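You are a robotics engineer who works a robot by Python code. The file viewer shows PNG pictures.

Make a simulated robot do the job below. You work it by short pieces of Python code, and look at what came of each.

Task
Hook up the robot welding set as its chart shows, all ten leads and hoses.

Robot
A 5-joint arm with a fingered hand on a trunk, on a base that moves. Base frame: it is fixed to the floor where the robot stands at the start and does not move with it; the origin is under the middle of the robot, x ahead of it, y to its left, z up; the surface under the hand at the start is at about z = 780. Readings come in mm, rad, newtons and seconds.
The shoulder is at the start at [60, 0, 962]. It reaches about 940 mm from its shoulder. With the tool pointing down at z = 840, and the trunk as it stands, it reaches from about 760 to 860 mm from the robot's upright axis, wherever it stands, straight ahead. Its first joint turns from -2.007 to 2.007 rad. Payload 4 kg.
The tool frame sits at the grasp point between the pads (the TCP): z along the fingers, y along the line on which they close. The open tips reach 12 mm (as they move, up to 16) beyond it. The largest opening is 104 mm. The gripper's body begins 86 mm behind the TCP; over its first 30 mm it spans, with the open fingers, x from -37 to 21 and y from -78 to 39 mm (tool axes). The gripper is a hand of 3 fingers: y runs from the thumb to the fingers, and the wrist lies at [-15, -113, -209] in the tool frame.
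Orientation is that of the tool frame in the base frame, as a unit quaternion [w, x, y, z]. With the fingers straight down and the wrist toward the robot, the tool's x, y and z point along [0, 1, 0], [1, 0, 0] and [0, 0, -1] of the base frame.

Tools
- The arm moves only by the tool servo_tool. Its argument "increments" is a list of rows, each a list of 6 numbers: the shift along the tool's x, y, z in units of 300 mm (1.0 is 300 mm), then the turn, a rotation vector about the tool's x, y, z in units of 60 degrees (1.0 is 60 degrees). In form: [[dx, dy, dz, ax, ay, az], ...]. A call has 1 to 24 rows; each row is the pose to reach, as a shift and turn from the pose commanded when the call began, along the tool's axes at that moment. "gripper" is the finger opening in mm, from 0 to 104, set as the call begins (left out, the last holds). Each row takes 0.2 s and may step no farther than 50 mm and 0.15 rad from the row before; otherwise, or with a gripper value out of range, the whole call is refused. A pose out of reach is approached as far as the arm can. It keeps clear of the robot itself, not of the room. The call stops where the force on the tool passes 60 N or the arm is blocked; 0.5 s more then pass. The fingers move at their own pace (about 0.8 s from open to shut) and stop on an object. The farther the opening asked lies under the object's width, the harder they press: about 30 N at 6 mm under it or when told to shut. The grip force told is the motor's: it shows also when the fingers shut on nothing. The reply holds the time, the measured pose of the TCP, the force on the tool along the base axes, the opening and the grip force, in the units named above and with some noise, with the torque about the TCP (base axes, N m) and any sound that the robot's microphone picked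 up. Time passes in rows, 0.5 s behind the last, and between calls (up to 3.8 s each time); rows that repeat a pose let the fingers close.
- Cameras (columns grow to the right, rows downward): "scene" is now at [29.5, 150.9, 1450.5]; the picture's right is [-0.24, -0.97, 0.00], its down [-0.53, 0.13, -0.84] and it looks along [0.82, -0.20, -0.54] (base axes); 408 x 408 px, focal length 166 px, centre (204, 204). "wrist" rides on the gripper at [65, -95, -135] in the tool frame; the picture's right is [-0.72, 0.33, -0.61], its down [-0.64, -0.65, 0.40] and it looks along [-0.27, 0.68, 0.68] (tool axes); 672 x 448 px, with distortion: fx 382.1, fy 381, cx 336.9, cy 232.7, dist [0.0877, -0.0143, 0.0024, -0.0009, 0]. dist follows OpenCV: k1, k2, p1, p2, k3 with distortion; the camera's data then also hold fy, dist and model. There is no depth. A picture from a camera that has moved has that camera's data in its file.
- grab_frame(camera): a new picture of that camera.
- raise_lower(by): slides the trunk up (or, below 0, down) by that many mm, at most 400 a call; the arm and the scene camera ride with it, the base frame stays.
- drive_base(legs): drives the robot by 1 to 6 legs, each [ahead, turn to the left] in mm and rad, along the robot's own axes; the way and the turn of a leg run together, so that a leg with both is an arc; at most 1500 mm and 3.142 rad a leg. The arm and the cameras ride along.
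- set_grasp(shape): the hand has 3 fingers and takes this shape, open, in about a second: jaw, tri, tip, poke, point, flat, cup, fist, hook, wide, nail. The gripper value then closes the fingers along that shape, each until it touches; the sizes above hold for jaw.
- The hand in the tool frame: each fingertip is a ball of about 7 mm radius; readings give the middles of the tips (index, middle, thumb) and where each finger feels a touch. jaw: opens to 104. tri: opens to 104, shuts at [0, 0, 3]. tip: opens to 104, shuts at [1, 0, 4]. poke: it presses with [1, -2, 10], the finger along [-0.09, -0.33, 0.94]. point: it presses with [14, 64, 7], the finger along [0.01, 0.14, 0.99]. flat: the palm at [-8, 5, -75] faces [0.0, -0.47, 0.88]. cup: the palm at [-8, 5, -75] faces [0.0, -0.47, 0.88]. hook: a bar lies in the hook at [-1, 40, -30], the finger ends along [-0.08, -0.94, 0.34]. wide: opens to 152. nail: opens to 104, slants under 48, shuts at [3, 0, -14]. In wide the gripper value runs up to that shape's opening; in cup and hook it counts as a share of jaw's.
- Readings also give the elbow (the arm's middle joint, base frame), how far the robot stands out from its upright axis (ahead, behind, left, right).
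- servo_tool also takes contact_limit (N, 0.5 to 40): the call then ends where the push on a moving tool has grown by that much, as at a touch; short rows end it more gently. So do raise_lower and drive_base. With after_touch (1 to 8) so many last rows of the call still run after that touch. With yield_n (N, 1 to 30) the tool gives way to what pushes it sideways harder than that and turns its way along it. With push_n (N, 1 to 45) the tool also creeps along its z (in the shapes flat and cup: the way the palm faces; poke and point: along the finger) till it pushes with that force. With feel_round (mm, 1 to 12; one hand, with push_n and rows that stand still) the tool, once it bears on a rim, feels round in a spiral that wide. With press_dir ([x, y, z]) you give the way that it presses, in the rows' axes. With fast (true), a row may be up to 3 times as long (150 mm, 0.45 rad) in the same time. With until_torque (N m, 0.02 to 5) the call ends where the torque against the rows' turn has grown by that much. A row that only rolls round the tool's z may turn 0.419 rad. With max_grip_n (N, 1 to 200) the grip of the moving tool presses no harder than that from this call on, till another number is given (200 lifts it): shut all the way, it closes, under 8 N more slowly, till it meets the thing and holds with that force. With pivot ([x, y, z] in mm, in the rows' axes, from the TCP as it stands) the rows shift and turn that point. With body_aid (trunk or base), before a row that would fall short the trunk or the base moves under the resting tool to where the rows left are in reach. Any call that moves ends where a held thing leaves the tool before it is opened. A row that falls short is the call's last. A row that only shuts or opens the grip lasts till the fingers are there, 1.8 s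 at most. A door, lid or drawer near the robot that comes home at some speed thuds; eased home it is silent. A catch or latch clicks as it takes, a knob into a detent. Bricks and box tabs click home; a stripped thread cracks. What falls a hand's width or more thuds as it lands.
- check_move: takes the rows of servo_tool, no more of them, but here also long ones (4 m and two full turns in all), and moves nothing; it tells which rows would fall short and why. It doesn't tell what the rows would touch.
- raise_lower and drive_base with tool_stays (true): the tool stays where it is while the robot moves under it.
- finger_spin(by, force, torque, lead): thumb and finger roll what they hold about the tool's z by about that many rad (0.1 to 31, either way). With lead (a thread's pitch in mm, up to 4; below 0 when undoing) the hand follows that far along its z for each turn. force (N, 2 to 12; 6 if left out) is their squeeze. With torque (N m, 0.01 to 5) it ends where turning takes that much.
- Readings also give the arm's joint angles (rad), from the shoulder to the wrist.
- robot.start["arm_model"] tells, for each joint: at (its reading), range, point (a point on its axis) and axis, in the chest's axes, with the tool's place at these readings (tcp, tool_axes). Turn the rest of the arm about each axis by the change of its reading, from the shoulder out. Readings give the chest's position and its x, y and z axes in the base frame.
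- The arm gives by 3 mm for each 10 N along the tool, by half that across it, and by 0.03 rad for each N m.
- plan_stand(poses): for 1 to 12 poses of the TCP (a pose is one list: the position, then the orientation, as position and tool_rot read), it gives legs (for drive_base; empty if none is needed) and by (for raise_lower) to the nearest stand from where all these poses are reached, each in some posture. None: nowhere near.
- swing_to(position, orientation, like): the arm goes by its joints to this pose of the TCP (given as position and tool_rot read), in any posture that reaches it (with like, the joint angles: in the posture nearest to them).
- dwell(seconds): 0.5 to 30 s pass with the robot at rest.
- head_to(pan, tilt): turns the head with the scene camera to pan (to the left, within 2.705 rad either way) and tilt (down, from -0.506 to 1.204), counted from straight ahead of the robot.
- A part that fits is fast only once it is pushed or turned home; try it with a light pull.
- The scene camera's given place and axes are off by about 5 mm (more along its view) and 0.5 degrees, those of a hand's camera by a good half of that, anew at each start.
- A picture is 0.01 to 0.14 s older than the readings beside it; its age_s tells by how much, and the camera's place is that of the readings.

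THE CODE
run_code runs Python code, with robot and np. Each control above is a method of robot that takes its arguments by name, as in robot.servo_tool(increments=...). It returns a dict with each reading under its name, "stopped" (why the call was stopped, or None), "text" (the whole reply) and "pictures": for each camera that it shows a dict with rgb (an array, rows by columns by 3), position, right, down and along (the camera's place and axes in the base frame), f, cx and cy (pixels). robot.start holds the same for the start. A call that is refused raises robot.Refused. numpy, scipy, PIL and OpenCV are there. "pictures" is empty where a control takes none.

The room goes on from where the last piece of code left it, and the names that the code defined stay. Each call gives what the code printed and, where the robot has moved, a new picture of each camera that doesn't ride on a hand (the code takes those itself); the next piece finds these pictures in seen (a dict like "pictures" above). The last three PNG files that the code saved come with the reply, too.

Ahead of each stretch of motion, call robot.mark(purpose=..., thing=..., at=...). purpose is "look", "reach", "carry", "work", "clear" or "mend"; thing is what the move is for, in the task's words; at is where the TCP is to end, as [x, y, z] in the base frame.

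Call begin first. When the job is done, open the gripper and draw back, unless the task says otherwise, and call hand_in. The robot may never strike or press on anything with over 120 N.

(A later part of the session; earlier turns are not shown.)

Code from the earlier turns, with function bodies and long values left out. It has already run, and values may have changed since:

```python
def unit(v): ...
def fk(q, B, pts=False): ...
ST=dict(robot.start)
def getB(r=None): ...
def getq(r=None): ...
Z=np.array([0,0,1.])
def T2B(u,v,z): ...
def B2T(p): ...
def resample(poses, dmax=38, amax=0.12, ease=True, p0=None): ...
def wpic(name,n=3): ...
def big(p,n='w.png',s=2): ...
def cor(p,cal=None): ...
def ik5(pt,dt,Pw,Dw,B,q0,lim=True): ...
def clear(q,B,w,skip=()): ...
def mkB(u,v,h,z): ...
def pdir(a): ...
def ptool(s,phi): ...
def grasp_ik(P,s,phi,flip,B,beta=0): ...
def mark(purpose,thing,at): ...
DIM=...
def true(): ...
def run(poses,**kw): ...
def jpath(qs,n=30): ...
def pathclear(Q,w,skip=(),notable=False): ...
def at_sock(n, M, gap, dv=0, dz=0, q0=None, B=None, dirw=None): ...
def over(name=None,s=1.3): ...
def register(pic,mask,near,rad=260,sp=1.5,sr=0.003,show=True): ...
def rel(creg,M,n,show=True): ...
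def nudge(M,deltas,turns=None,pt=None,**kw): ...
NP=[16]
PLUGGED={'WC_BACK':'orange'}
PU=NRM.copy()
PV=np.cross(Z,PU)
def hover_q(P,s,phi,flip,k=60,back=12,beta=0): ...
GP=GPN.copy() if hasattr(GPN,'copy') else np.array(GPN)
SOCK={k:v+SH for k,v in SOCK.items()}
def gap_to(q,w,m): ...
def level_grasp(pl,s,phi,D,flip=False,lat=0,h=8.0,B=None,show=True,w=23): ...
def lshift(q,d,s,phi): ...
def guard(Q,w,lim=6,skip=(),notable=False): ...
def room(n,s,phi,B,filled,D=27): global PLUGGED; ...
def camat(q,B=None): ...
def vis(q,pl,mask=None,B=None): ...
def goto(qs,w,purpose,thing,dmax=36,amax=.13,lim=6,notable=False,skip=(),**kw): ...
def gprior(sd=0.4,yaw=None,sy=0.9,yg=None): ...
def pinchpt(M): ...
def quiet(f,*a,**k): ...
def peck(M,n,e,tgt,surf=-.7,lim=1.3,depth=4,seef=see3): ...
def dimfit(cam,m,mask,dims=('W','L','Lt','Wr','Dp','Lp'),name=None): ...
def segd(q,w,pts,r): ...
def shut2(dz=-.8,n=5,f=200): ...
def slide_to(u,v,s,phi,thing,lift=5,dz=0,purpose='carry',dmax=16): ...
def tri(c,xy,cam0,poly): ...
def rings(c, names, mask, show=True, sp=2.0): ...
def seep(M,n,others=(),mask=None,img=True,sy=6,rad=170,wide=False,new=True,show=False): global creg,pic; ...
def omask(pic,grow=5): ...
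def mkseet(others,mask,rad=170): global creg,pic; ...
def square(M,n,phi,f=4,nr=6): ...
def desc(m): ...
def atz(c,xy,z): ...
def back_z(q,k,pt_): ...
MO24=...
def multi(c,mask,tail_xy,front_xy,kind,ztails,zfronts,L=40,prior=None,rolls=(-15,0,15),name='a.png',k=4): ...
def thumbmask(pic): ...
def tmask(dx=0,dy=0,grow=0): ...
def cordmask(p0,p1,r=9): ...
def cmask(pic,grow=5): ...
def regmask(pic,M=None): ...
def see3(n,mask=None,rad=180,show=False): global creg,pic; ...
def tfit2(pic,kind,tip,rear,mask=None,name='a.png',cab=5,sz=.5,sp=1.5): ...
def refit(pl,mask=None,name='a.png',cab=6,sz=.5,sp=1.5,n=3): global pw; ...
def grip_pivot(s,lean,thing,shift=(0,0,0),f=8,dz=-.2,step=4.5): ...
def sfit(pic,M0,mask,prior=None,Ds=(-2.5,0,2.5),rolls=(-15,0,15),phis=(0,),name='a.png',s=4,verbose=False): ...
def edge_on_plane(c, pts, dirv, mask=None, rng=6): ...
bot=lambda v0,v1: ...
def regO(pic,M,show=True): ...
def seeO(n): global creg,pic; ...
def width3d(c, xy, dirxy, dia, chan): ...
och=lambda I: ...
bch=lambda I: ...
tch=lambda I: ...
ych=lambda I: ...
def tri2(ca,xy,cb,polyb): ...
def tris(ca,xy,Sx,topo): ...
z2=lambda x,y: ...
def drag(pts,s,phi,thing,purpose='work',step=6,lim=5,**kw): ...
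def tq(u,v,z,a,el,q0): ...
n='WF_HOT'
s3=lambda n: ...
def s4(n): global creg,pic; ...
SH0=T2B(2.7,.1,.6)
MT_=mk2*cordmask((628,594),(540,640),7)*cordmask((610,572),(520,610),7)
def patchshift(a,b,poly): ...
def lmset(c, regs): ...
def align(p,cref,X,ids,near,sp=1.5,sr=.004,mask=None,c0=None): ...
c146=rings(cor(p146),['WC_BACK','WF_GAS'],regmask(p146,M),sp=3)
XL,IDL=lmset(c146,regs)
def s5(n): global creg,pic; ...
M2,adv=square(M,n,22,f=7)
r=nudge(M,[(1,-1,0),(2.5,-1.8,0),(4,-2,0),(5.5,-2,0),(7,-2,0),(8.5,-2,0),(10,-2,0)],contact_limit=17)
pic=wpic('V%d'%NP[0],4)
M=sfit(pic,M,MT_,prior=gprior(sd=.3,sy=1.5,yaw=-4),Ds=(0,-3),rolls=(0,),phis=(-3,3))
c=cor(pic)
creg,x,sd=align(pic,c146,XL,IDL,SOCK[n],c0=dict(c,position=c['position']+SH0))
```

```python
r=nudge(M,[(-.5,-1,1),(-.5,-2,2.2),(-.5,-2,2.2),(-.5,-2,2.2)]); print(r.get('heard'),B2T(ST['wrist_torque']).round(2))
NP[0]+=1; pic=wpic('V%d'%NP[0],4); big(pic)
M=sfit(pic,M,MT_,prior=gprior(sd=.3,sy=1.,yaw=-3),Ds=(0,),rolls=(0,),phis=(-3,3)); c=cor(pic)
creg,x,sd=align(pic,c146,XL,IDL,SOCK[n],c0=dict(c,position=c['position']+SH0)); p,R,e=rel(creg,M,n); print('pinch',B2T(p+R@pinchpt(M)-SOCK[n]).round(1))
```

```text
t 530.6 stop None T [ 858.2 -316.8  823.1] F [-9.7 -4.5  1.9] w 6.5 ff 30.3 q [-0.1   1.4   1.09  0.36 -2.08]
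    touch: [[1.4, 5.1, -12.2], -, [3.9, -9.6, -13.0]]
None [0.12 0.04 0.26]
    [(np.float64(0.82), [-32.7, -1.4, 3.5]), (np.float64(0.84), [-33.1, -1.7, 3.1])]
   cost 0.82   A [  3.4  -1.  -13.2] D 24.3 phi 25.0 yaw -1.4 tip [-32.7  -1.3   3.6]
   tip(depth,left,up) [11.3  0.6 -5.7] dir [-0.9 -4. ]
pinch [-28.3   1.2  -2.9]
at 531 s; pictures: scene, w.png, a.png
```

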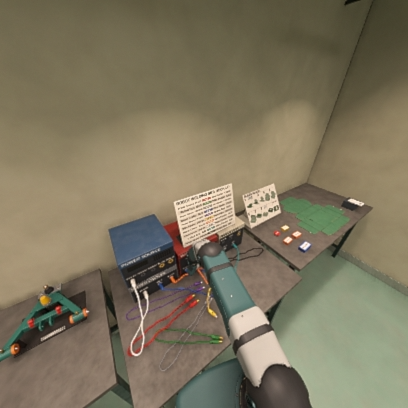

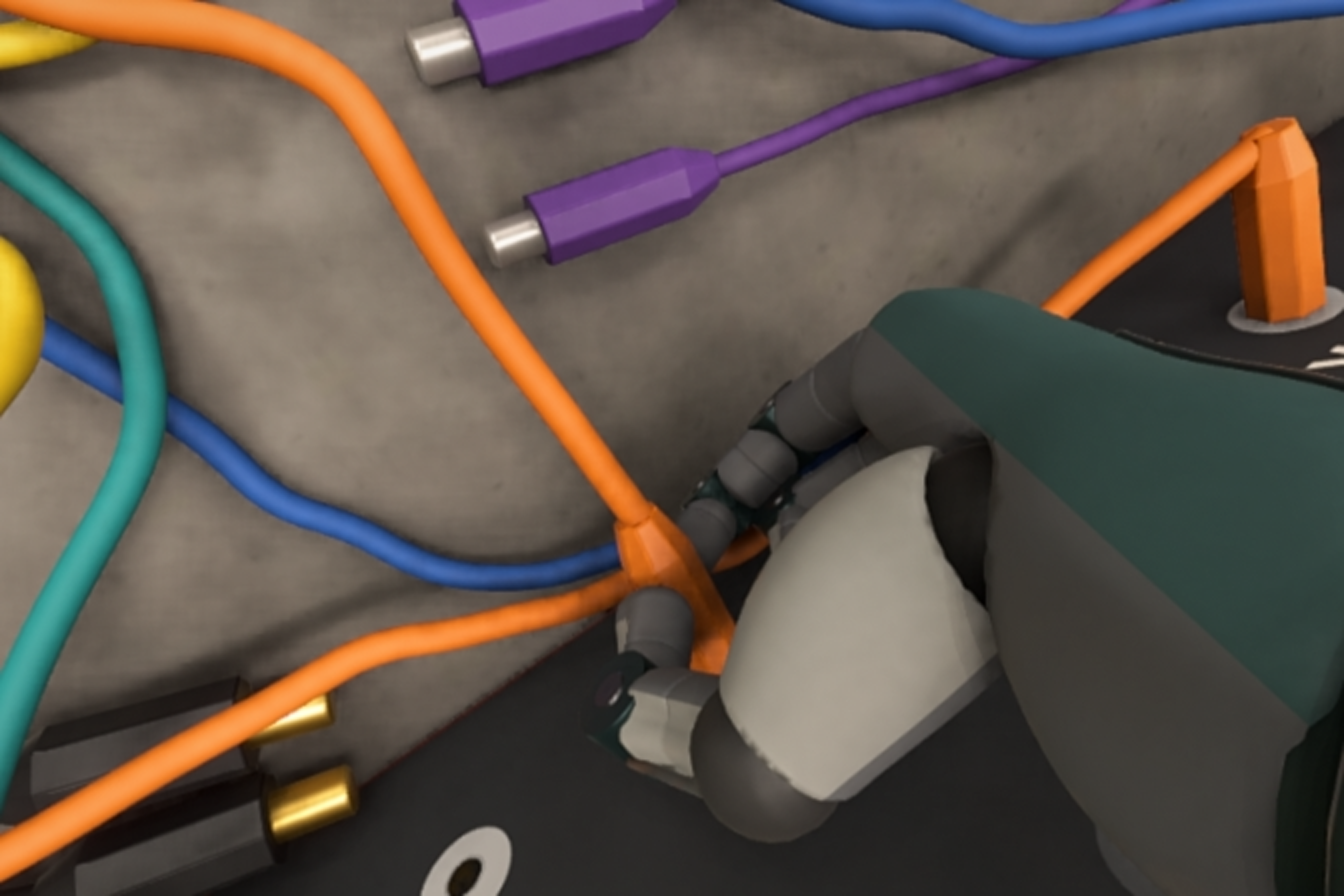

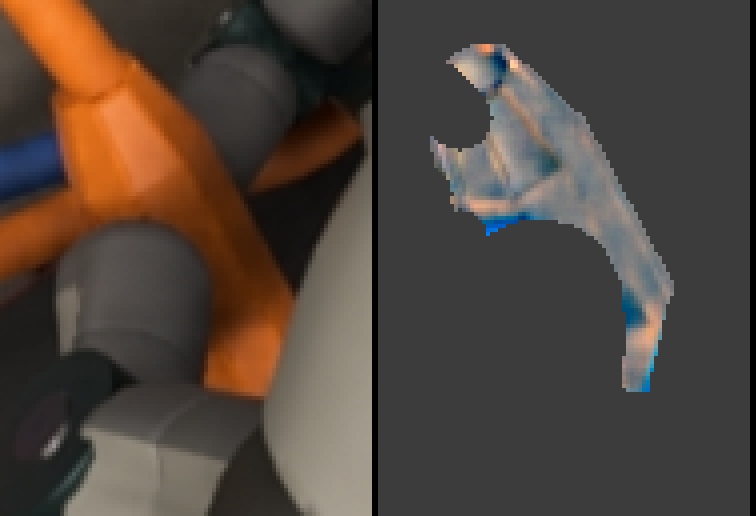

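```python
r=nudge(M,[(-.5,-1,1.5),(0,-2,3),(1.5,-2.6,3.8),(3,-3.1,4.3),(4.5,-3.6,4.7),(6,-4,5),(7.5,-4.4,5.3),(9,-4.8,5.6)],contact_limit=16); print(r.get('heard'),B2T(ST['wrist_torque']).round(2))
NP[0]+=1; pic=wpic('V%d'%NP[0],4); big(pic)
M=sfit(pic,M,MT_,prior=gprior(sd=.3,sy=1.,yaw=-3),Ds=(0,),rolls=(0,),phis=(-5,0,3)); c=cor(pic)
creg,x,sd=align(pic,c146,XL,IDL,SOCK[n],c0=dict(c,position=c['position']+SH0)); p,R,e=rel(creg,M,n); print('pinch',B2T(p+R@pinchpt(M)-SOCK[n]).round(1))
```

```text
t 532.5 stop None T [ 859.8 -319.1  825.7] F [-18.    1.5  -4.2] w 6.8 ff 30.1 q [-0.1   1.41  1.07  0.39 -2.08]
    touch: [[2.1, 5.5, -11.9], -, [2.9, -8.2, -14.0]]
    heard: snap
snap [-0.01  0.03  0.43]
    [(np.float64(0.8), [-34.9, -1.7, -0.6]), (np.float64(0.81), [-35.0, -1.9, -0.8]), (np.float64(1.06), [-34.6, -2.3, -2.7])]
   cost 0.79   A [  2.7  -1.2 -14.6] D 24.8 phi 20.7 yaw -1.8 tip [-35.   -1.5  -0.4]
   tip(depth,left,up) [14.8  0.3 -0.2] dir [ 2.1 -1.2]
pinch [-25.5  -1.2   0.6]
at 533 s; pictures: scene, w.png, a.png
```

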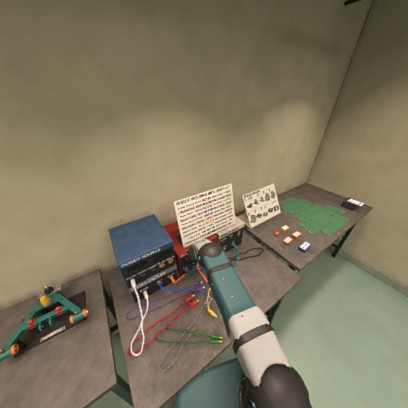

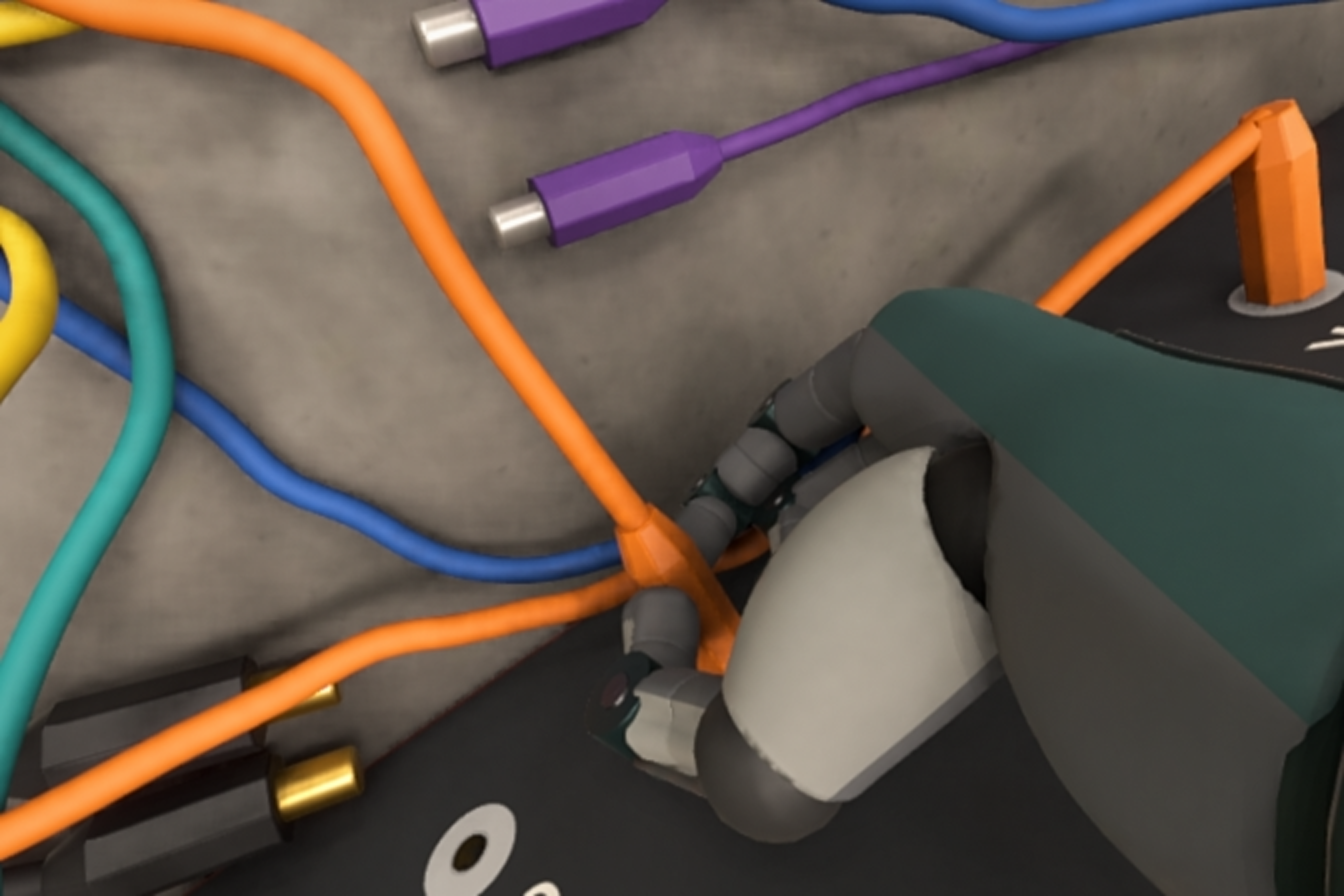

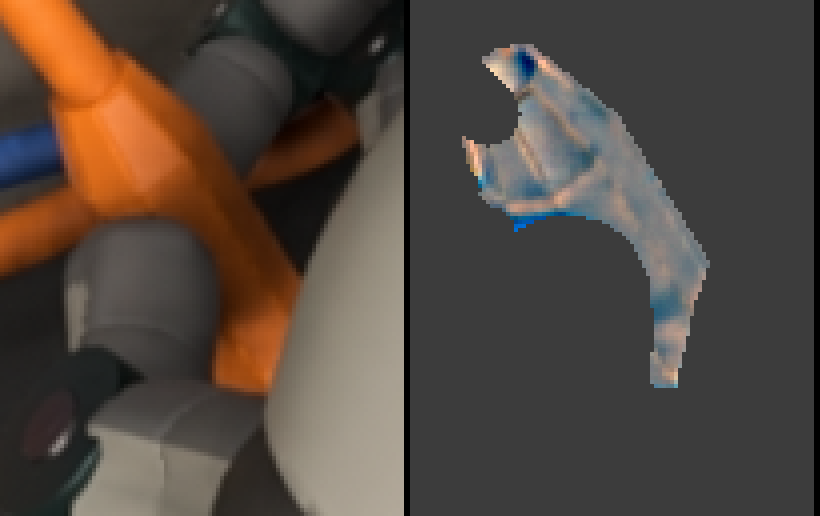

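```python
PLUGGED['WF_HOT']='orange'; B=getB(); q=getq(); p0,R0=fk(q,B); t0=p0+R0@GP; d0=R0@M[1]
def offs(ds,M,q=None):
    B=getB(); q=getq() if q is None else q; p0,R0=fk(q,B); t0=p0+R0@GP; d0=R0@M[1]; out=[]
    for dl in ds: q,e=ik5(GP,M[1],t0+PU*dl[0]+PV*dl[1]+Z*dl[2],d0,B,q); out.append(q)
    return out
qs=offs([(0,0,0),(-8,0,1),(-16,0.5,3),(-26,2,8),(-36,5,18),(-50,10,36),(-75,20,65)],M)
for x in qs: cl=clear(x,B,17); print({k:(round(cl[k][0],1),cl[k][1]) for k in ('WF_COLD','WF_HOT','WF_CRASH')})
cc=creg; print(B2T(cc['position']).round(0))
for xy,dd in [((560,410),(.6,.8)),((440,240),(.5,.85)),((330,85),(.75,.65)),((150,15),(1,.2))]: print('o',xy,width3d(cc,xy,dd,7,och))
for xy,dd in [((60,160),(.75,.65)),((145,330),(.1,1)),((110,510),(-.5,.85)),((30,650),(-.4,.9))]: print('t',xy,width3d(cc,xy,dd,7,tch))
for xy,dd in [((32,290),(0,1))]: print('y',xy,width3d(cc,xy,dd,5.5,ych))
for xy,dd in [((250,700),(.85,-.5)),((450,632),(1,-.1)),((100,790),(.85,-.5))]: print('o1',xy,width3d(cc,xy,dd,7,och))
```

```text
{'WF_COLD': (np.float64(2.4), 22), 'WF_HOT': (np.float64(-0.6), 0), 'WF_CRASH': (np.float64(83.3), 29)}
{'WF_COLD': (np.float64(3.1), 22), 'WF_HOT': (np.float64(-1.4), 0), 'WF_CRASH': (np.float64(82.9), 29)}
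{'WF_COLD': (np.float64(5.0), 22), 'WF_HOT': (np.float64(-1.9), 0), 'WF_CRASH': (np.float64(82.5), 27)}
{'WF_COLD': (np.float64(10.0), 21), 'WF_HOT': (np.float64(2.8), 0), 'WF_CRASH': (np.float64(82.6), 27)}
{'WF_COLD': (np.float64(18.5), 20), 'WF_HOT': (np.float64(13.0), 0), 'WF_CRASH': (np.float64(83.6), 27)}
{'WF_COLD': (np.float64(33.6), 19), 'WF_HOT': (np.float64(33.4), 0), 'WF_CRASH': (np.float64(88.4), 27)}
{'WF_COLD': (np.float64(67.3), 19), 'WF_HOT': (np.float64(71.9), 0), 'WF_CRASH': (np.float64(108.1), 27)}
[ 754. -323.  977.]
o (560, 410) (array([ 801., -315.,  846.]), np.float64(19.6))
o (440, 240) (array([ 768., -316.,  835.]), np.float64(20.8))
o (330, 85) (array([ 741., -315.,  827.]), np.float64(22.0))
o (150, 15) (array([ 719., -335.,  794.]), np.float64(21.1))
t (60, 160) (array([ 731., -365.,  786.]), np.float64(19.2))
t (145, 330) (array([ 761., -369.,  796.]), np.float64(22.5))
t (110, 510) (array([ 784., -394.,  805.]), np.float64(21.5))
t (30, 650) (array([ 796., -412.,  823.]), np.float64(23.8))
y (32, 290) (array([ 748., -374.,  813.]), np.float64(22.8))
o1 (250, 700) (array([ 812., -379.,  857.]), np.float64(22.4))
o1 (450, 632) (array([ 834., -355.,  833.]), np.float64(17.5))
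o1 (100, 790) (array([ 810., -401.,  857.]), np.float64(23.7))
at 533 s; pictures: none, as the robot has not moved
```

```python
qs=offs([(-14,1,1),(-28,3,6),(-40,7,18),(-58,18,42),(-100,45,85)],M)
P_,Q=jpath(qs); print(pathclear(Q,19,skip=('WF_HOT',)))
p,R=true(); off=-PU*4+PV*.5-Z*1
mark('clear','orange plug',fk(qs[-1],getB())[0])
r=run([(p+off*.7,R),(p+off,R)]+[(a+off*max(0,1-i/12),b) for i,(a,b) in enumerate(resample(P_[:91],9,.06,ease=False)+resample(P_[90:],24,.1))],gripper=19,max_grip_n=200)
W=wpic('A_hot'); big(W); S=over()
```

```text
[('WF_COLD', 2.1, (22, 10)), ('WF', 13.2, (19, 0)), ('table', 31.1, (2, 6))]
t 535.9 stop None T [ 766.4 -277.2  912.4] F [ 0.3  0.6 -0.3] w 20.0 ff 0.2 q [-0.13  0.99  1.72  0.14 -2.04]
at 536 s; pictures: scene, w.png, o2.png
```

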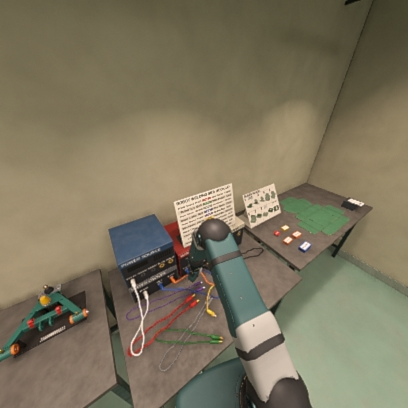

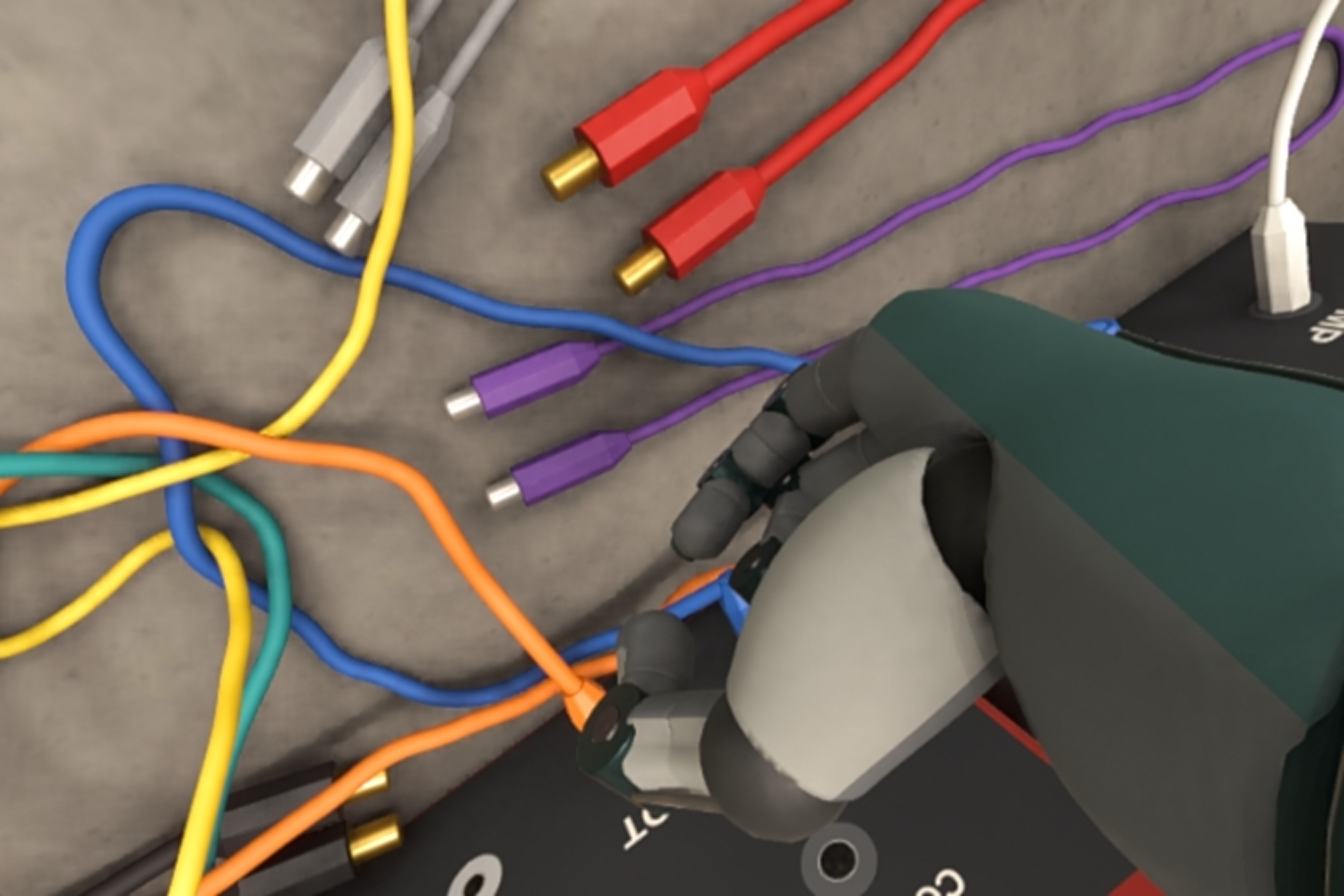

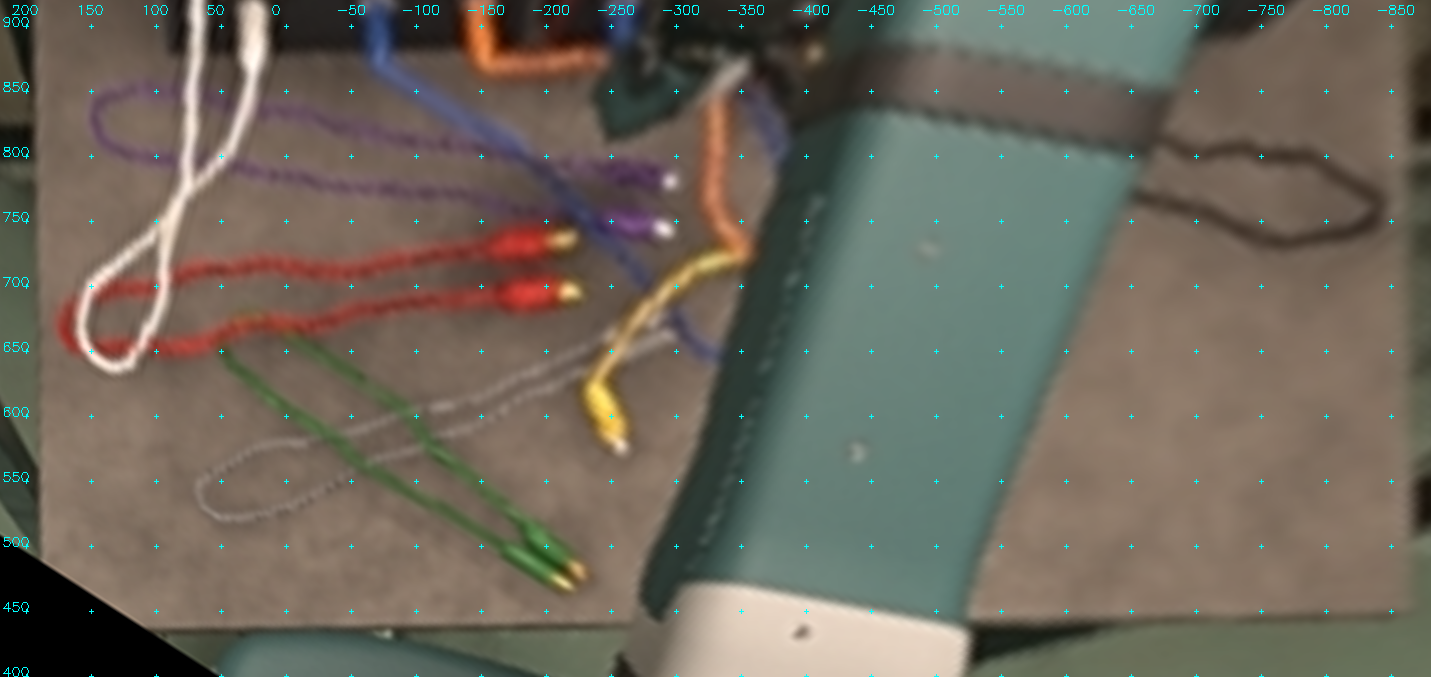

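```python
B0=getB()
stands={'L':B0,'M':mkB(255,-300,0,1290),'M2':mkB(255,-380,0,1290),'R':mkB(255,-456,0,1290),'R2':mkB(255,-456,0,1220)}
order=['WF_GAS','RB_GAS','RB_JIG','RB_BUS','RB_SENSOR','WF_POWER','WF_CONTROL','PS_MINUS','PS_PLUS','PS_ROBOT','PS_FEEDER']
filled=list(PLUGGED)
for nn in order:
    for k,Bx in stands.items():
        o=[]
        for ph in (12,22,32):
            e,cl,yt=room(nn,-1,ph,Bx,filled,27); o.append('%s e%.0f %s %.0f/%d yt%.0f'%(ph,e,cl[0][0],cl[0][1],cl[0][2],yt))
        print(nn,k,' | '.join(o))
    filled.append(nn)
```

```text
WF_GAS L 12 e0 WF 2/50 yt-41 | 22 e0 WF_HOT 2/22 yt-45 | 32 e0 WF_HOT -3/23 yt-51
WF_GAS M 12 e0 WF 2/50 yt-38 | 22 e0 WF_HOT 6/9 yt-41 | 32 e0 WF_HOT 4/22 yt-44
WF_GAS M2 12 e0 WF 2/50 yt-37 | 22 e0 WF_HOT 7/9 yt-38 | 32 e0 WF_HOT 7/22 yt-40
WF_GAS R 12 e0 WF 2/50 yt-36 | 22 e0 WF_HOT 8/8 yt-36 | 32 e0 WF_HOT 10/21 yt-36
WF_GAS R2 12 e0 WF 2/50 yt-36 | 22 e0 WF_HOT 8/8 yt-36 | 32 e0 WF_HOT 10/21 yt-36
RB_GAS L 12 e40 WF_AIR 32/36 yt-47 | 22 e14 RB 22/19 yt-52 | 32 e0 RB 16/19 yt-59
RB_GAS M 12 e0 RB 2/50 yt-42 | 22 e0 RB 12/19 yt-47 | 32 e0 RB 16/19 yt-53
RB_GAS M2 12 e0 RB 2/50 yt-40 | 22 e0 RB 12/19 yt-44 | 32 e0 RB 16/19 yt-49
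RB_GAS R 12 e0 RB 2/50 yt-39 | 22 e0 RB 12/19 yt-42 | 32 e0 RB 16/19 yt-45
RB_GAS R2 12 e0 RB 2/50 yt-39 | 22 e0 RB 12/19 yt-42 | 32 e0 RB 16/19 yt-45
RB_JIG L 12 e78 RB 58/19 yt-53 | 22 e50 RB 45/19 yt-60 | 32 e25 RB 34/19 yt-68
RB_JIG M 12 e0 RB 2/36 yt-44 | 22 e0 RB 12/19 yt-51 | 32 e0 RB 16/19 yt-60
RB_JIG M2 12 e0 RB 2/36 yt-43 | 22 e0 RB 12/19 yt-48 | 32 e0 RB 16/19 yt-56
RB_JIG R 12 e0 RB 2/36 yt-41 | 22 e0 RB 12/19 yt-46 | 32 e0 RB 16/19 yt-52
RB_JIG R2 12 e0 RB 2/36 yt-41 | 22 e0 RB 12/19 yt-46 | 32 e0 RB 16/19 yt-52
RB_BUS L 12 e43 RB 34/36 yt-48 | 22 e14 RB 22/19 yt-53 | 32 e0 RB 16/19 yt-61
RB_BUS M 12 e0 RB 2/36 yt-43 | 22 e0 RB 12/19 yt-48 | 32 e0 RB 16/19 yt-56
RB_BUS M2 12 e0 RB 2/36 yt-41 | 22 e0 RB 12/19 yt-46 | 32 e0 RB 16/19 yt-52
RB_BUS R 12 e0 RB 2/36 yt-40 | 22 e0 RB 12/19 yt-43 | 32 e0 RB 16/19 yt-48
RB_BUS R2 12 e0 RB 2/36 yt-40 | 22 e0 RB 12/19 yt-43 | 32 e0 RB 16/19 yt-48
RB_SENSOR L 12 e15 WF 14/36 yt-45 | 22 e0 RB 12/19 yt-50 | 32 e0 RB 16/19 yt-58
RB_SENSOR M 12 e0 WF 2/36 yt-41 | 22 e0 RB 12/19 yt-46 | 32 e0 RB 16/19 yt-52
RB_SENSOR M2 12 e0 WF 2/36 yt-40 | 22 e0 RB 12/19 yt-44 | 32 e0 RB 16/19 yt-48
RB_SENSOR R 12 e0 WF 2/36 yt-39 | 22 e0 RB 12/19 yt-41 | 32 e0 RB 16/19 yt-44
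RB_SENSOR R2 12 e0 WF 2/36 yt-39 | 22 e0 RB 12/19 yt-41 | 32 e0 RB 16/19 yt-44
WF_POWER L 12 e0 WF 2/36 yt-40 | 22 e0 WF 12/19 yt-44 | 32 e0 WF 16/19 yt-49
WF_POWER M 12 e0 WF 2/36 yt-38 | 22 e0 WF 12/19 yt-40 | 32 e0 WF 16/19 yt-42
WF_POWER M2 12 e0 WF 2/36 yt-36 | 22 e0 WF 12/19 yt-37 | 32 e0 WF 16/19 yt-38
WF_POWER R 12 e0 WF 2/36 yt-35 | 22 e0 WF 12/19 yt-34 | 32 e0 WF 16/19 yt-35
WF_POWER R2 12 e0 WF 2/36 yt-35 | 22 e0 WF 12/19 yt-34 | 32 e0 WF 16/19 yt-35
WF_CONTROL L 12 e0 WF 2/36 yt-39 | 22 e0 WF 12/19 yt-42 | 32 e0 WF 16/19 yt-46
WF_CONTROL M 12 e0 WF 2/36 yt-37 | 22 e0 WF 12/19 yt-37 | 32 e0 WF 16/19 yt-39
WF_CONTROL M2 12 e0 WF 2/36 yt-35 | 22 e0 WF 12/19 yt-34 | 32 e0 WF 16/19 yt-35
WF_CONTROL R 12 e0 WF 2/36 yt-34 | 22 e0 WF 12/19 yt-32 | 32 e0 WF 16/19 yt-31
WF_CONTROL R2 12 e0 WF 2/36 yt-34 | 22 e0 WF 12/19 yt-32 | 32 e0 WF 16/19 yt-31
PS_MINUS L 12 e0 PS 2/36 yt-37 | 22 e0 PS 12/19 yt-39 | 32 e0 PS 16/19 yt-41
PS_MINUS M 12 e0 PS 2/36 yt-35 | 22 e0 PS 12/19 yt-33 | 32 e0 PS 16/19 yt-33
PS_MINUS M2 12 e0 PS 2/36 yt-33 | 22 e0 PS 12/19 yt-31 | 32 e0 PS 16/19 yt-29
PS_MINUS R 12 e0 PS 2/36 yt-32 | 22 e0 PS 12/19 yt-28 | 32 e0 PS 16/19 yt-25
PS_MINUS R2 12 e0 PS 2/36 yt-32 | 22 e0 PS 12/19 yt-28 | 32 e0 PS 16/19 yt-25
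PS_PLUS L 12 e0 PS 2/36 yt-37 | 22 e0 PS 12/19 yt-37 | 32 e0 PS 16/19 yt-39
PS_PLUS M 12 e0 PS 2/36 yt-34 | 22 e0 PS 12/19 yt-31 | 32 e0 PS 16/19 yt-30
PS_PLUS M2 12 e0 PS 2/36 yt-32 | 22 e0 PS 12/19 yt-29 | 32 e0 PS_MINUS 15/27 yt-26
PS_PLUS R 12 e0 PS 2/36 yt-31 | 22 e0 PS 12/19 yt-26 | 32 e0 PS_MINUS 13/27 yt-22
PS_PLUS R2 12 e0 PS 2/36 yt-31 | 22 e0 PS 12/19 yt-26 | 32 e0 PS_MINUS 13/27 yt-22
PS_ROBOT L 12 e0 PS 2/36 yt-36 | 22 e0 PS 12/19 yt-36 | 32 e0 PS 16/19 yt-37
PS_ROBOT M 12 e0 PS 2/36 yt-33 | 22 e0 PS 12/19 yt-30 | 32 e0 PS_PLUS 14/27 yt-28
PS_ROBOT M2 12 e0 PS 2/36 yt-31 | 22 e0 PS 12/19 yt-27 | 32 e0 PS_PLUS 11/27 yt-24
PS_ROBOT R 12 e0 PS 2/36 yt-30 | 22 e0 PS 12/19 yt-25 | 32 e0 PS_PLUS 9/27 yt-20
PS_ROBOT R2 12 e0 PS 2/36 yt-30 | 22 e0 PS 12/19 yt-25 | 32 e0 PS_PLUS 9/27 yt-20
PS_FEEDER L 12 e0 PS_COOLER -9/8 yt-35 | 22 e0 PS_COOLER -7/8 yt-34 | 32 e0 PS_COOLER -4/6 yt-34
PS_FEEDER M 12 e0 PS_COOLER -9/6 yt-32 | 22 e0 PS_COOLER -7/6 yt-28 | 32 e0 PS_COOLER -4/6 yt-25
PS_FEEDER M2 12 e0 PS_COOLER -8/6 yt-30 | 22 e0 PS_COOLER -6/6 yt-25 | 32 e0 PS_COOLER -4/6 yt-21
PS_FEEDER R 12 e0 PS_COOLER -8/6 yt-29 | 22 e0 PS_COOLER -5/6 yt-23 | 32 e0 PS_COOLER -2/6 yt-17
PS_FEEDER R2 12 e0 PS_COOLER -8/6 yt-29 | 22 e0 PS_COOLER -5/6 yt-23 | 32 e0 PS_COOLER -2/6 yt-17
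at 536 s; pictures: none, as the robot has not moved
```

```python
ca=register(W,regmask(W),SOCK['WF_HOT'],rad=300); cb=creg
o1=[(640,575),(560,618),(400,633),(250,700),(100,790),(0,845)]
for xy in [(520,703),(450,733),(400,748),(340,790),(280,835),(210,885)]: print('o1',xy,tri2(ca,xy,cb,o1))
oh=[(640,515),(560,410),(440,240),(330,85),(250,35),(150,12),(30,0)]
for xy in [(540,645),(470,560),(415,480),(330,452),(250,440)]: print('oh',xy,tri2(ca,xy,cb,oh))
t2=[(0,115),(60,160),(120,240),(150,330),(150,420),(110,510),(50,600),(10,700),(0,750)]
for xy in [(230,495),(270,540),(281,610),(262,680),(240,750)]: print('t2',xy,tri2(ca,xy,cb,t2))
b1=[(60,315),(180,395),(280,480),(400,535),(480,565),(600,555)]
for xy in [(320,645),(400,683),(470,698),(530,680)]: print('b1',xy,tri2(ca,xy,cb,b1))
for xy,dd in [((185,880),(-.25,1)),((215,760),(-.25,1)),((238,630),(0,1)),((225,550),(.5,.85)),((110,580),(.8,-.6)),((100,502),(1,-.25)),((330,380),(.6,-.8)),((385,240),(-.2,1)),((398,60),(0,1))]: print('y',xy,width3d(ca,xy,dd,5.5,ych))
print(tri2(ca,(228,555),cb,[(0,225),(30,260),(35,310),(15,360),(0,385)]))
```

```text
reg [1.6 0.1 0.8] [0.02 0.02 0.05] sd [0.4 0.1 0.3] 1262 2.2
o1 (520, 703) (array([ 918., -354.,  713.]), np.float64(0.1))
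o1 (450, 733) (array([ 862., -370.,  777.]), np.float64(0.3))
o1 (400, 748) (array([ 856., -389.,  774.]), np.float64(0.1))
o1 (340, 790) (array([ 839., -404.,  799.]), np.float64(0.1))
o1 (280, 835) (array([ 832., -422.,  810.]), np.float64(0.4))
o1 (210, 885) (array([ 827., -442.,  818.]), np.float64(0.1))
oh (540, 645) (array([ 814., -312.,  833.]), np.float64(0.1))
oh (470, 560) (array([ 775., -314.,  826.]), np.float64(0.1))
oh (415, 480) (array([ 748., -315.,  807.]), np.float64(0.1))
oh (330, 452) (array([ 724., -329.,  812.]), np.float64(0.1))
oh (250, 440) (array([ 712., -347.,  798.]), np.float64(0.1))
t2 (230, 495) (array([ 724., -363.,  795.]), np.float64(0.0))
t2 (270, 540) (array([ 735., -355.,  823.]), np.float64(0.0))
t2 (281, 610) (array([ 773., -382.,  780.]), np.float64(0.0))
t2 (262, 680) (array([ 787., -398.,  791.]), np.float64(0.1))
t2 (240, 750) (array([ 792., -407.,  816.]), np.float64(0.1))
b1 (320, 645) (array([ 771., -365.,  827.]), np.float64(0.1))
b1 (400, 683) (array([ 809., -361.,  809.]), np.float64(0.4))
b1 (470, 698) (array([ 838., -349.,  799.]), np.float64(0.1))
b1 (530, 680) (array([ 866., -332.,  774.]), np.float64(0.6))
y (185, 880) (array([ 723., -345.,  967.]), np.float64(23.4))
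y (215, 760) (array([ 751., -374.,  890.]), np.float64(13.6))
y (238, 630) (array([ 740., -364.,  858.]), np.float64(12.7))
y (225, 550) (array([ 719., -353.,  861.]), np.float64(13.4))
y (110, 580) (array([ 714., -379.,  851.]), np.float64(11.7))
y (100, 502) (array([ 690., -355.,  881.]), np.float64(13.7))
y (330, 380) (array([ 698., -310.,  852.]), np.float64(12.1))
y (385, 240) (array([ 675., -279.,  865.]), np.float64(13.3))
y (398, 60) (array([ 645., -253.,  844.]), np.float64(12.3))
(array([ 742., -378.,  791.]), np.float64(0.0))
at 536 s; pictures: none, as the robot has not moved
```

```python
g2=(T2B(481,-183,787.3)+pdir(-123)*20,pdir(-123),Z,DIM['hose']); g1=(T2B(495,-197,787.3)+pdir(-132)*20,pdir(-132),Z,DIM['hose'])
P=g2[0]-g2[1]*27
for ph in (-16,-12,-8): print(ph,grasp_ik(P,-1,ph,False,getB()))
for k,back in ((55,0),(55,-15),(60,-30),(70,-20),(45,-25)):
    qh=hover_q(P,-1,-10,False,k=k,back=back); print(k,back,vis(qh,g2,MO24),vis(qh,g1,MO24),qh.round(2))
for dd in [(15,0,50),(25,0,50),(25,-10,50),(35,-10,45),(30,10,50)]:
    qx=grasp_ik(P+T2B(*dd),-1,-10,False,getB())[0]; print(dd,vis(qx,g2,MO24),vis(qx,g1,MO24))
```

```text
-16 (array([-0.043,  1.562,  2.329, -1.445,  0.445]), np.float64(1.869347381091765e-12), np.float64(-126.62719988421212))
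-12 (array([-0.05 ,  1.537,  2.334, -1.404,  0.339]), np.float64(4.3711162467968064e-13), np.float64(-121.51943999472023))
-8 (array([-0.06 ,  1.517,  2.338, -1.372,  0.229]), np.float64(1.5112415130890033e-12), np.float64(-116.03036762689996))
55 0 (0.0, [306.0, 345.0]) (0.0, [325.0, 324.0]) [-0.02  1.37  2.5  -1.39  0.28]
55 -15 (0.0, [283.0, 332.0]) (0.0, [302.0, 310.0]) [ 0.04  1.38  2.5  -1.41  0.28]
60 -30 (10.0, [253.0, 324.0]) (0.0, [272.0, 301.0]) [ 0.1   1.37  2.52 -1.42  0.28]
70 -20 (0.0, [261.0, 335.0]) (0.0, [279.0, 313.0]) [ 0.07  1.34  2.55 -1.41  0.28]
45 -25 (0.0, [276.0, 319.0]) (0.0, [295.0, 296.0]) [ 0.07  1.42  2.48 -1.42  0.28]
(15, 0, 50) (0.0, [326.0, 383.0]) (0.0, [345.0, 359.0])
(25, 0, 50) (0.0, [327.0, 405.0]) (0.0, [347.0, 379.0])
(25, -10, 50) (0.0, [311.0, 404.0]) (0.0, [331.0, 377.0])
(35, -10, 45) (-15.0, [316.0, 426.0]) (0.0, [338.0, 396.0])
(30, 10, 50) (-7.0, [343.0, 418.0]) (0.0, [362.0, 393.0])
at 536 s; pictures: none, as the robot has not moved
```

```python
qh=hover_q(P,-1,-10,False,k=40,back=18); q=getq()
for f in (.4,.5,.6,.7,.75,.8,.85,.9):
    qx=q+(qh-q)*f; p_,R_=fk(qx,getB()); print(f,B2T(p_+R_@GP).round(0),vis(qx,g2,MO24),vis(qx,g1,MO24),B2T(camat(qx)['position']).round(0))
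P_,Q=jpath([qh]); print(min(segd(x,24,[(712,-347,815),(698,-310,840),(675,-279,845),(645,-253,825),(620,-237,795)],3) for x in Q))
```

```text
0.4 [ 641. -237.  822.] (-566.0, [-430.0, 152.0]) (-464.0, [-308.0, 221.0]) [ 527. -186.  943.]
0.5 [ 612. -225.  809.] (-315.0, [-219.0, 379.0]) (-206.0, [-106.0, 401.0]) [ 503. -161.  929.]
0.6 [ 584. -213.  802.] (-136.0, [11.0, 471.0]) (-120.0, [89.0, 466.0]) [ 482. -138.  922.]
0.7 [ 558. -200.  800.] (-116.0, [175.0, 475.0]) (-95.0, [228.0, 459.0]) [ 464. -119.  922.]
0.75 [ 545. -194.  801.] (-90.0, [232.0, 460.0]) (-68.0, [276.0, 443.0]) [ 455. -110.  924.]
0.8 [ 533. -188.  803.] (-59.0, [275.0, 441.0]) (-38.0, [311.0, 422.0]) [ 448. -103.  929.]
0.85 [ 521. -182.  807.] (-28.0, [306.0, 419.0]) (-8.0, [336.0, 399.0]) [440. -97. 935.]
0.9 [ 510. -177.  812.] (0.0, [327.0, 398.0]) (0.0, [353.0, 377.0]) [433. -91. 943.]
(1.6, 24)
at 536 s; pictures: none, as the robot has not moved
```

```python
out=[]
pt0=ptool(-1,-10)[0]
for u in (470,490,510,530):
  for v in (-205,-225,-245):
    for z in (835,855):
      for a in (-70,-90,-110):
        qx,e=ik5(GP,pt0,T2B(u,v,z),pdir(a),getB(),qh)
        s_=min(vis(qx,g2,MO24)[0],vis(qx,g1,MO24)[0])
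        if e<.5 and s_>8: out.append((np.linalg.norm(T2B(u,v,z)-P)+np.linalg.norm(T2B(u,v,z)-T2B(620,-240,900)),u,v,z,a,s_,vis(qx,g2,MO24)[1]))
for o in sorted(out)[:12]: print(o)
```

```text
(np.float64(187.77657776600512), 530, -205, 835, -70, 18.0, [242.0, 307.0])
(np.float64(192.57112846892218), 530, -205, 855, -70, 19.0, [248.0, 296.0])
(np.float64(193.32134515882268), 530, -225, 835, -90, 12.0, [246.0, 295.0])
(np.float64(193.32134515882268), 530, -225, 835, -70, 46.0, [219.0, 282.0])
(np.float64(196.16379023500326), 530, -225, 855, -90, 14.0, [254.0, 281.0])
(np.float64(196.16379023500326), 530, -225, 855, -70, 46.0, [226.0, 273.0])
(np.float64(200.76687572178326), 510, -225, 835, -70, 26.0, [248.0, 262.0])
(np.float64(205.5955403571698), 530, -245, 835, -90, 45.0, [212.0, 283.0])
(np.float64(205.5955403571698), 530, -245, 835, -70, 77.0, [195.0, 255.0])
(np.float64(206.44773078542636), 510, -225, 855, -90, 19.0, [269.0, 260.0])
(np.float64(206.44773078542636), 510, -225, 855, -70, 30.0, [253.0, 255.0])
(np.float64(206.72661052391692), 530, -245, 855, -90, 44.0, [222.0, 271.0])
at 536 s; pictures: none, as the robot has not moved
```

```python
qa=ik5(GP,pt0,T2B(525,-222,838),pdir(-80),getB(),qh)[0]; qm=ik5(GP,pt0,T2B(640,-245,905),pdir(-30),getB(),(qa+getq())/2)[0]
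P_,Q=jpath([qm,qa]); print(min(segd(x,24,[(712,-347,815),(698,-310,840),(675,-279,845),(645,-253,825),(620,-237,795)],3) for x in Q))
goto([qm,qa],24,'reach','green plug')
W=wpic('H_g'); big(W); S=over()
```

```text
(38.2, 36)
path [('table', 28.9, (2, 60)), ('WF_COLD', 94.4, (1, 0)), ('WF_HOT', 105.9, (0, 0))]
t 539.9 stop None T [ 515.  -224.9  828.4] F [ 0.8 -0.1  0.2] w 23.9 ff 0.0 q [-0.    1.16  1.87  0.41 -0.37]
at 540 s; pictures: scene, w.png, o2.png
```

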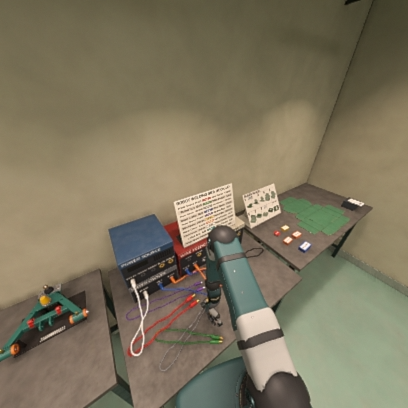

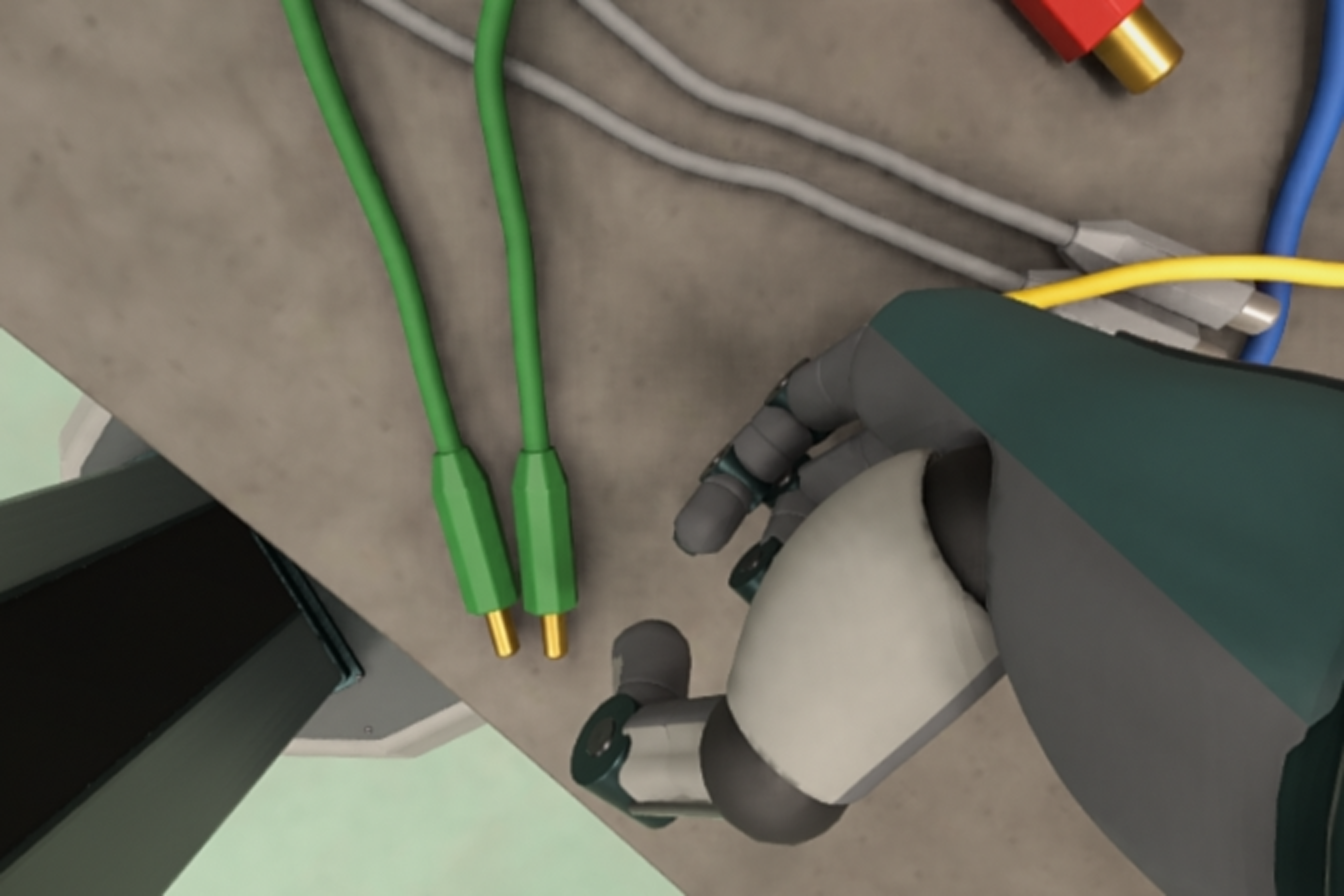

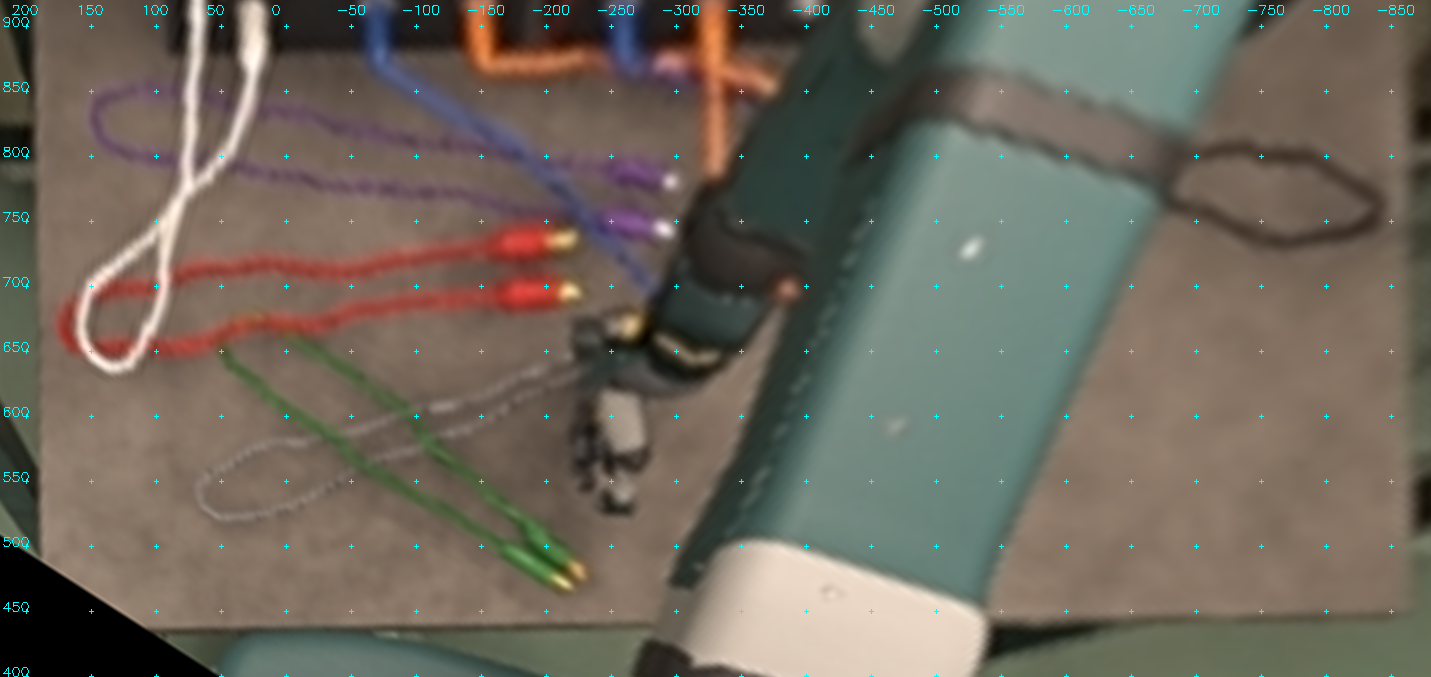

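```python
mA=MO24*cordmask((537,455),(553,655),17); mB=MO24*cordmask((452,455),(503,655),17)
g2=tfit2(W,'hose',(505,655),(450,452),mask=mA,name='a.png'); g1=tfit2(W,'hose',(554,657),(537,450),mask=mB,name='b.png')
for D in (27,35,45,52):
    qg=level_grasp(g2,-1,-12,D,w=21); print(D,gap_to(qg,21,g1))
print(np.degrees(np.arcsin(np.cross(g2[1],g2[2])[2])),np.degrees(np.arcsin(np.cross(g1[1],g1[2])[2])))
```

```text
0.34 mid [ 484.2 -183.8  787.9] ang -122.2 pitch 0.5 tip [ 465. -214.  788.] tail [ 498. -162.  788.]
0.38 mid [ 497.7 -197.9  787.8] ang -131.5 pitch -0.8 tip [ 474. -225.  787.] tail [ 515. -178.  788.]
phi -12 e 0.0 off 0.7 q [-0.05  1.53  2.33 -1.39  0.34] own (1.5, 24) [('PS', 291.3, 67), ('WF_COLD', 306.2, 6)]
27 (-11.8, 0)
phi -12 e 0.0 off 2.4 q [-0.08  1.52  2.33 -1.38  0.34] own (1.5, 24) [('PS', 288.6, 67), ('WC_BACK', 302.2, 6)]
35 (-10.0, 1)
phi -12 e 0.0 off 4.5 q [-0.12  1.51  2.32 -1.37  0.34] own (2.7, 14) [('PS', 286.1, 67), ('WC_BACK', 294.9, 6)]
45 (-3.8, 1)
phi -12 e 0.0 off 5.9 q [-0.14  1.51  2.32 -1.36  0.34] own (2.8, 14) [('PS', 284.9, 67), ('WC_BACK', 290.0, 6)]
52 (0.3, 19)
0.741058887319198 -0.6144079458637711
at 540 s; pictures: a.png, b.png
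```

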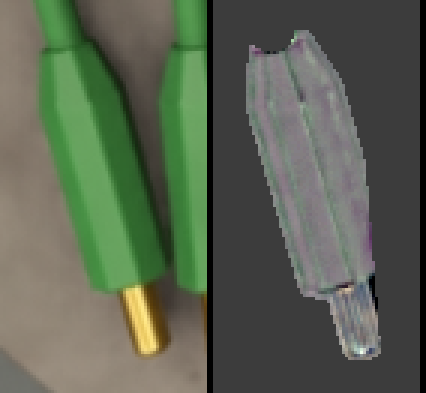

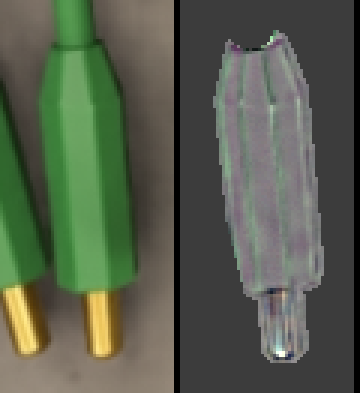

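```python
def side_entry(pl,s,phi,D,thing,pts,vias=(),w=22,h=8.0,lim=4,flip=False,go=True):
    # pts: (D, lateral, height over the grasp) on the way to the pinch
    B=getB(); qg=level_grasp(pl,s,phi,D,flip=flip,h=h,w=w); d=unit(pl[1]*[1,1,0]); la=np.cross(Z,d)
    qs=[lshift(qg,d*(D-a)+la*b+Z*c,s,phi) for a,b,c in pts]; k=len(vias)+1
    P_,Q=jpath(list(vias)+qs); guard(Q[:30*k+1],w,2)
    if not go: return Q
    mark('reach',thing,fk(qg,B)[0]); r=run(resample(P_[:30*k+1],22,.12),gripper=w)
    P_,Q=jpath(qs[1:]); r=run(resample(P_,4.5,.05),contact_limit=lim); print('left',B2T(fk(qg,B)[0]-true()[0]).round(1)); return qg
qg=level_grasp(g2,-1,-11,27.5,w=22); q=getq()
qv=ik5(GP,ptool(-1,-11)[0],T2B(520,-175,832),pdir(-108),getB(),(q+qg*2)/3)[0]; print(qv.round(2))
Q=side_entry(g2,-1,-11,27.5,'green plug',[(58,-3.5,14),(58,-3.5,2.5),(56,4,2),(44,2,1.8),(31,0.5,1.6),(27.5,0,-1.5)],go=False)
print([ (B2T(fk(x,getB())[0]+fk(x,getB())[1]@GP).round(0).tolist(),round(clear(x,getB(),22)['table'][0])) for x in Q[:31:5]])
```

```text
phi -11 e 0.0 off 2.2 q [-0.06  1.52  2.33 -1.38  0.31] own (2.0, 24) [('PS', 291.5, 67), ('WF_COLD', 305.3, 6)]
[-0.14  1.7   2.27 -2.    0.16]
phi -11 e 0.0 off 2.2 q [-0.06  1.52  2.33 -1.38  0.31] own (2.0, 24) [('PS', 291.5, 67), ('WF_COLD', 305.3, 6)]
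path [('table', -1.6, (2, 30)), ('WF', 220.6, (60, 0)), ('WF_COLD', 224.5, (36, 0))]
Traceback (most recent call last):
  File "code362", line 11, in <module>
    Q=side_entry(g2,-1,-11,27.5,'green plug',[(58,-3.5,14),(58,-3.5,2.5),(56,4,2),(44,2,1.8),(31,0.5,1.6),(27.5,0,-1.5)],go=False)
  File "code362", line 5, in side_entry
    P_,Q=jpath(list(vias)+qs); guard(Q[:30*k+1],w,2)
                               ~~~~~^^^^^^^^^^^^^^^^
  File "code173", line 3, in guard
    if c[0][1]<lim: raise RuntimeError('too close: %s'%c)
                    ^^^^^^^^^^^^^^^^^^^^^^^^^^^^^^^^^^^^^
RuntimeError: too close: [('table', -1.6, (2, 30)), ('WF', 220.6, (60, 0)), ('WF_COLD', 224.5, (36, 0))]
at 540 s; pictures: none, as the robot has not moved
```

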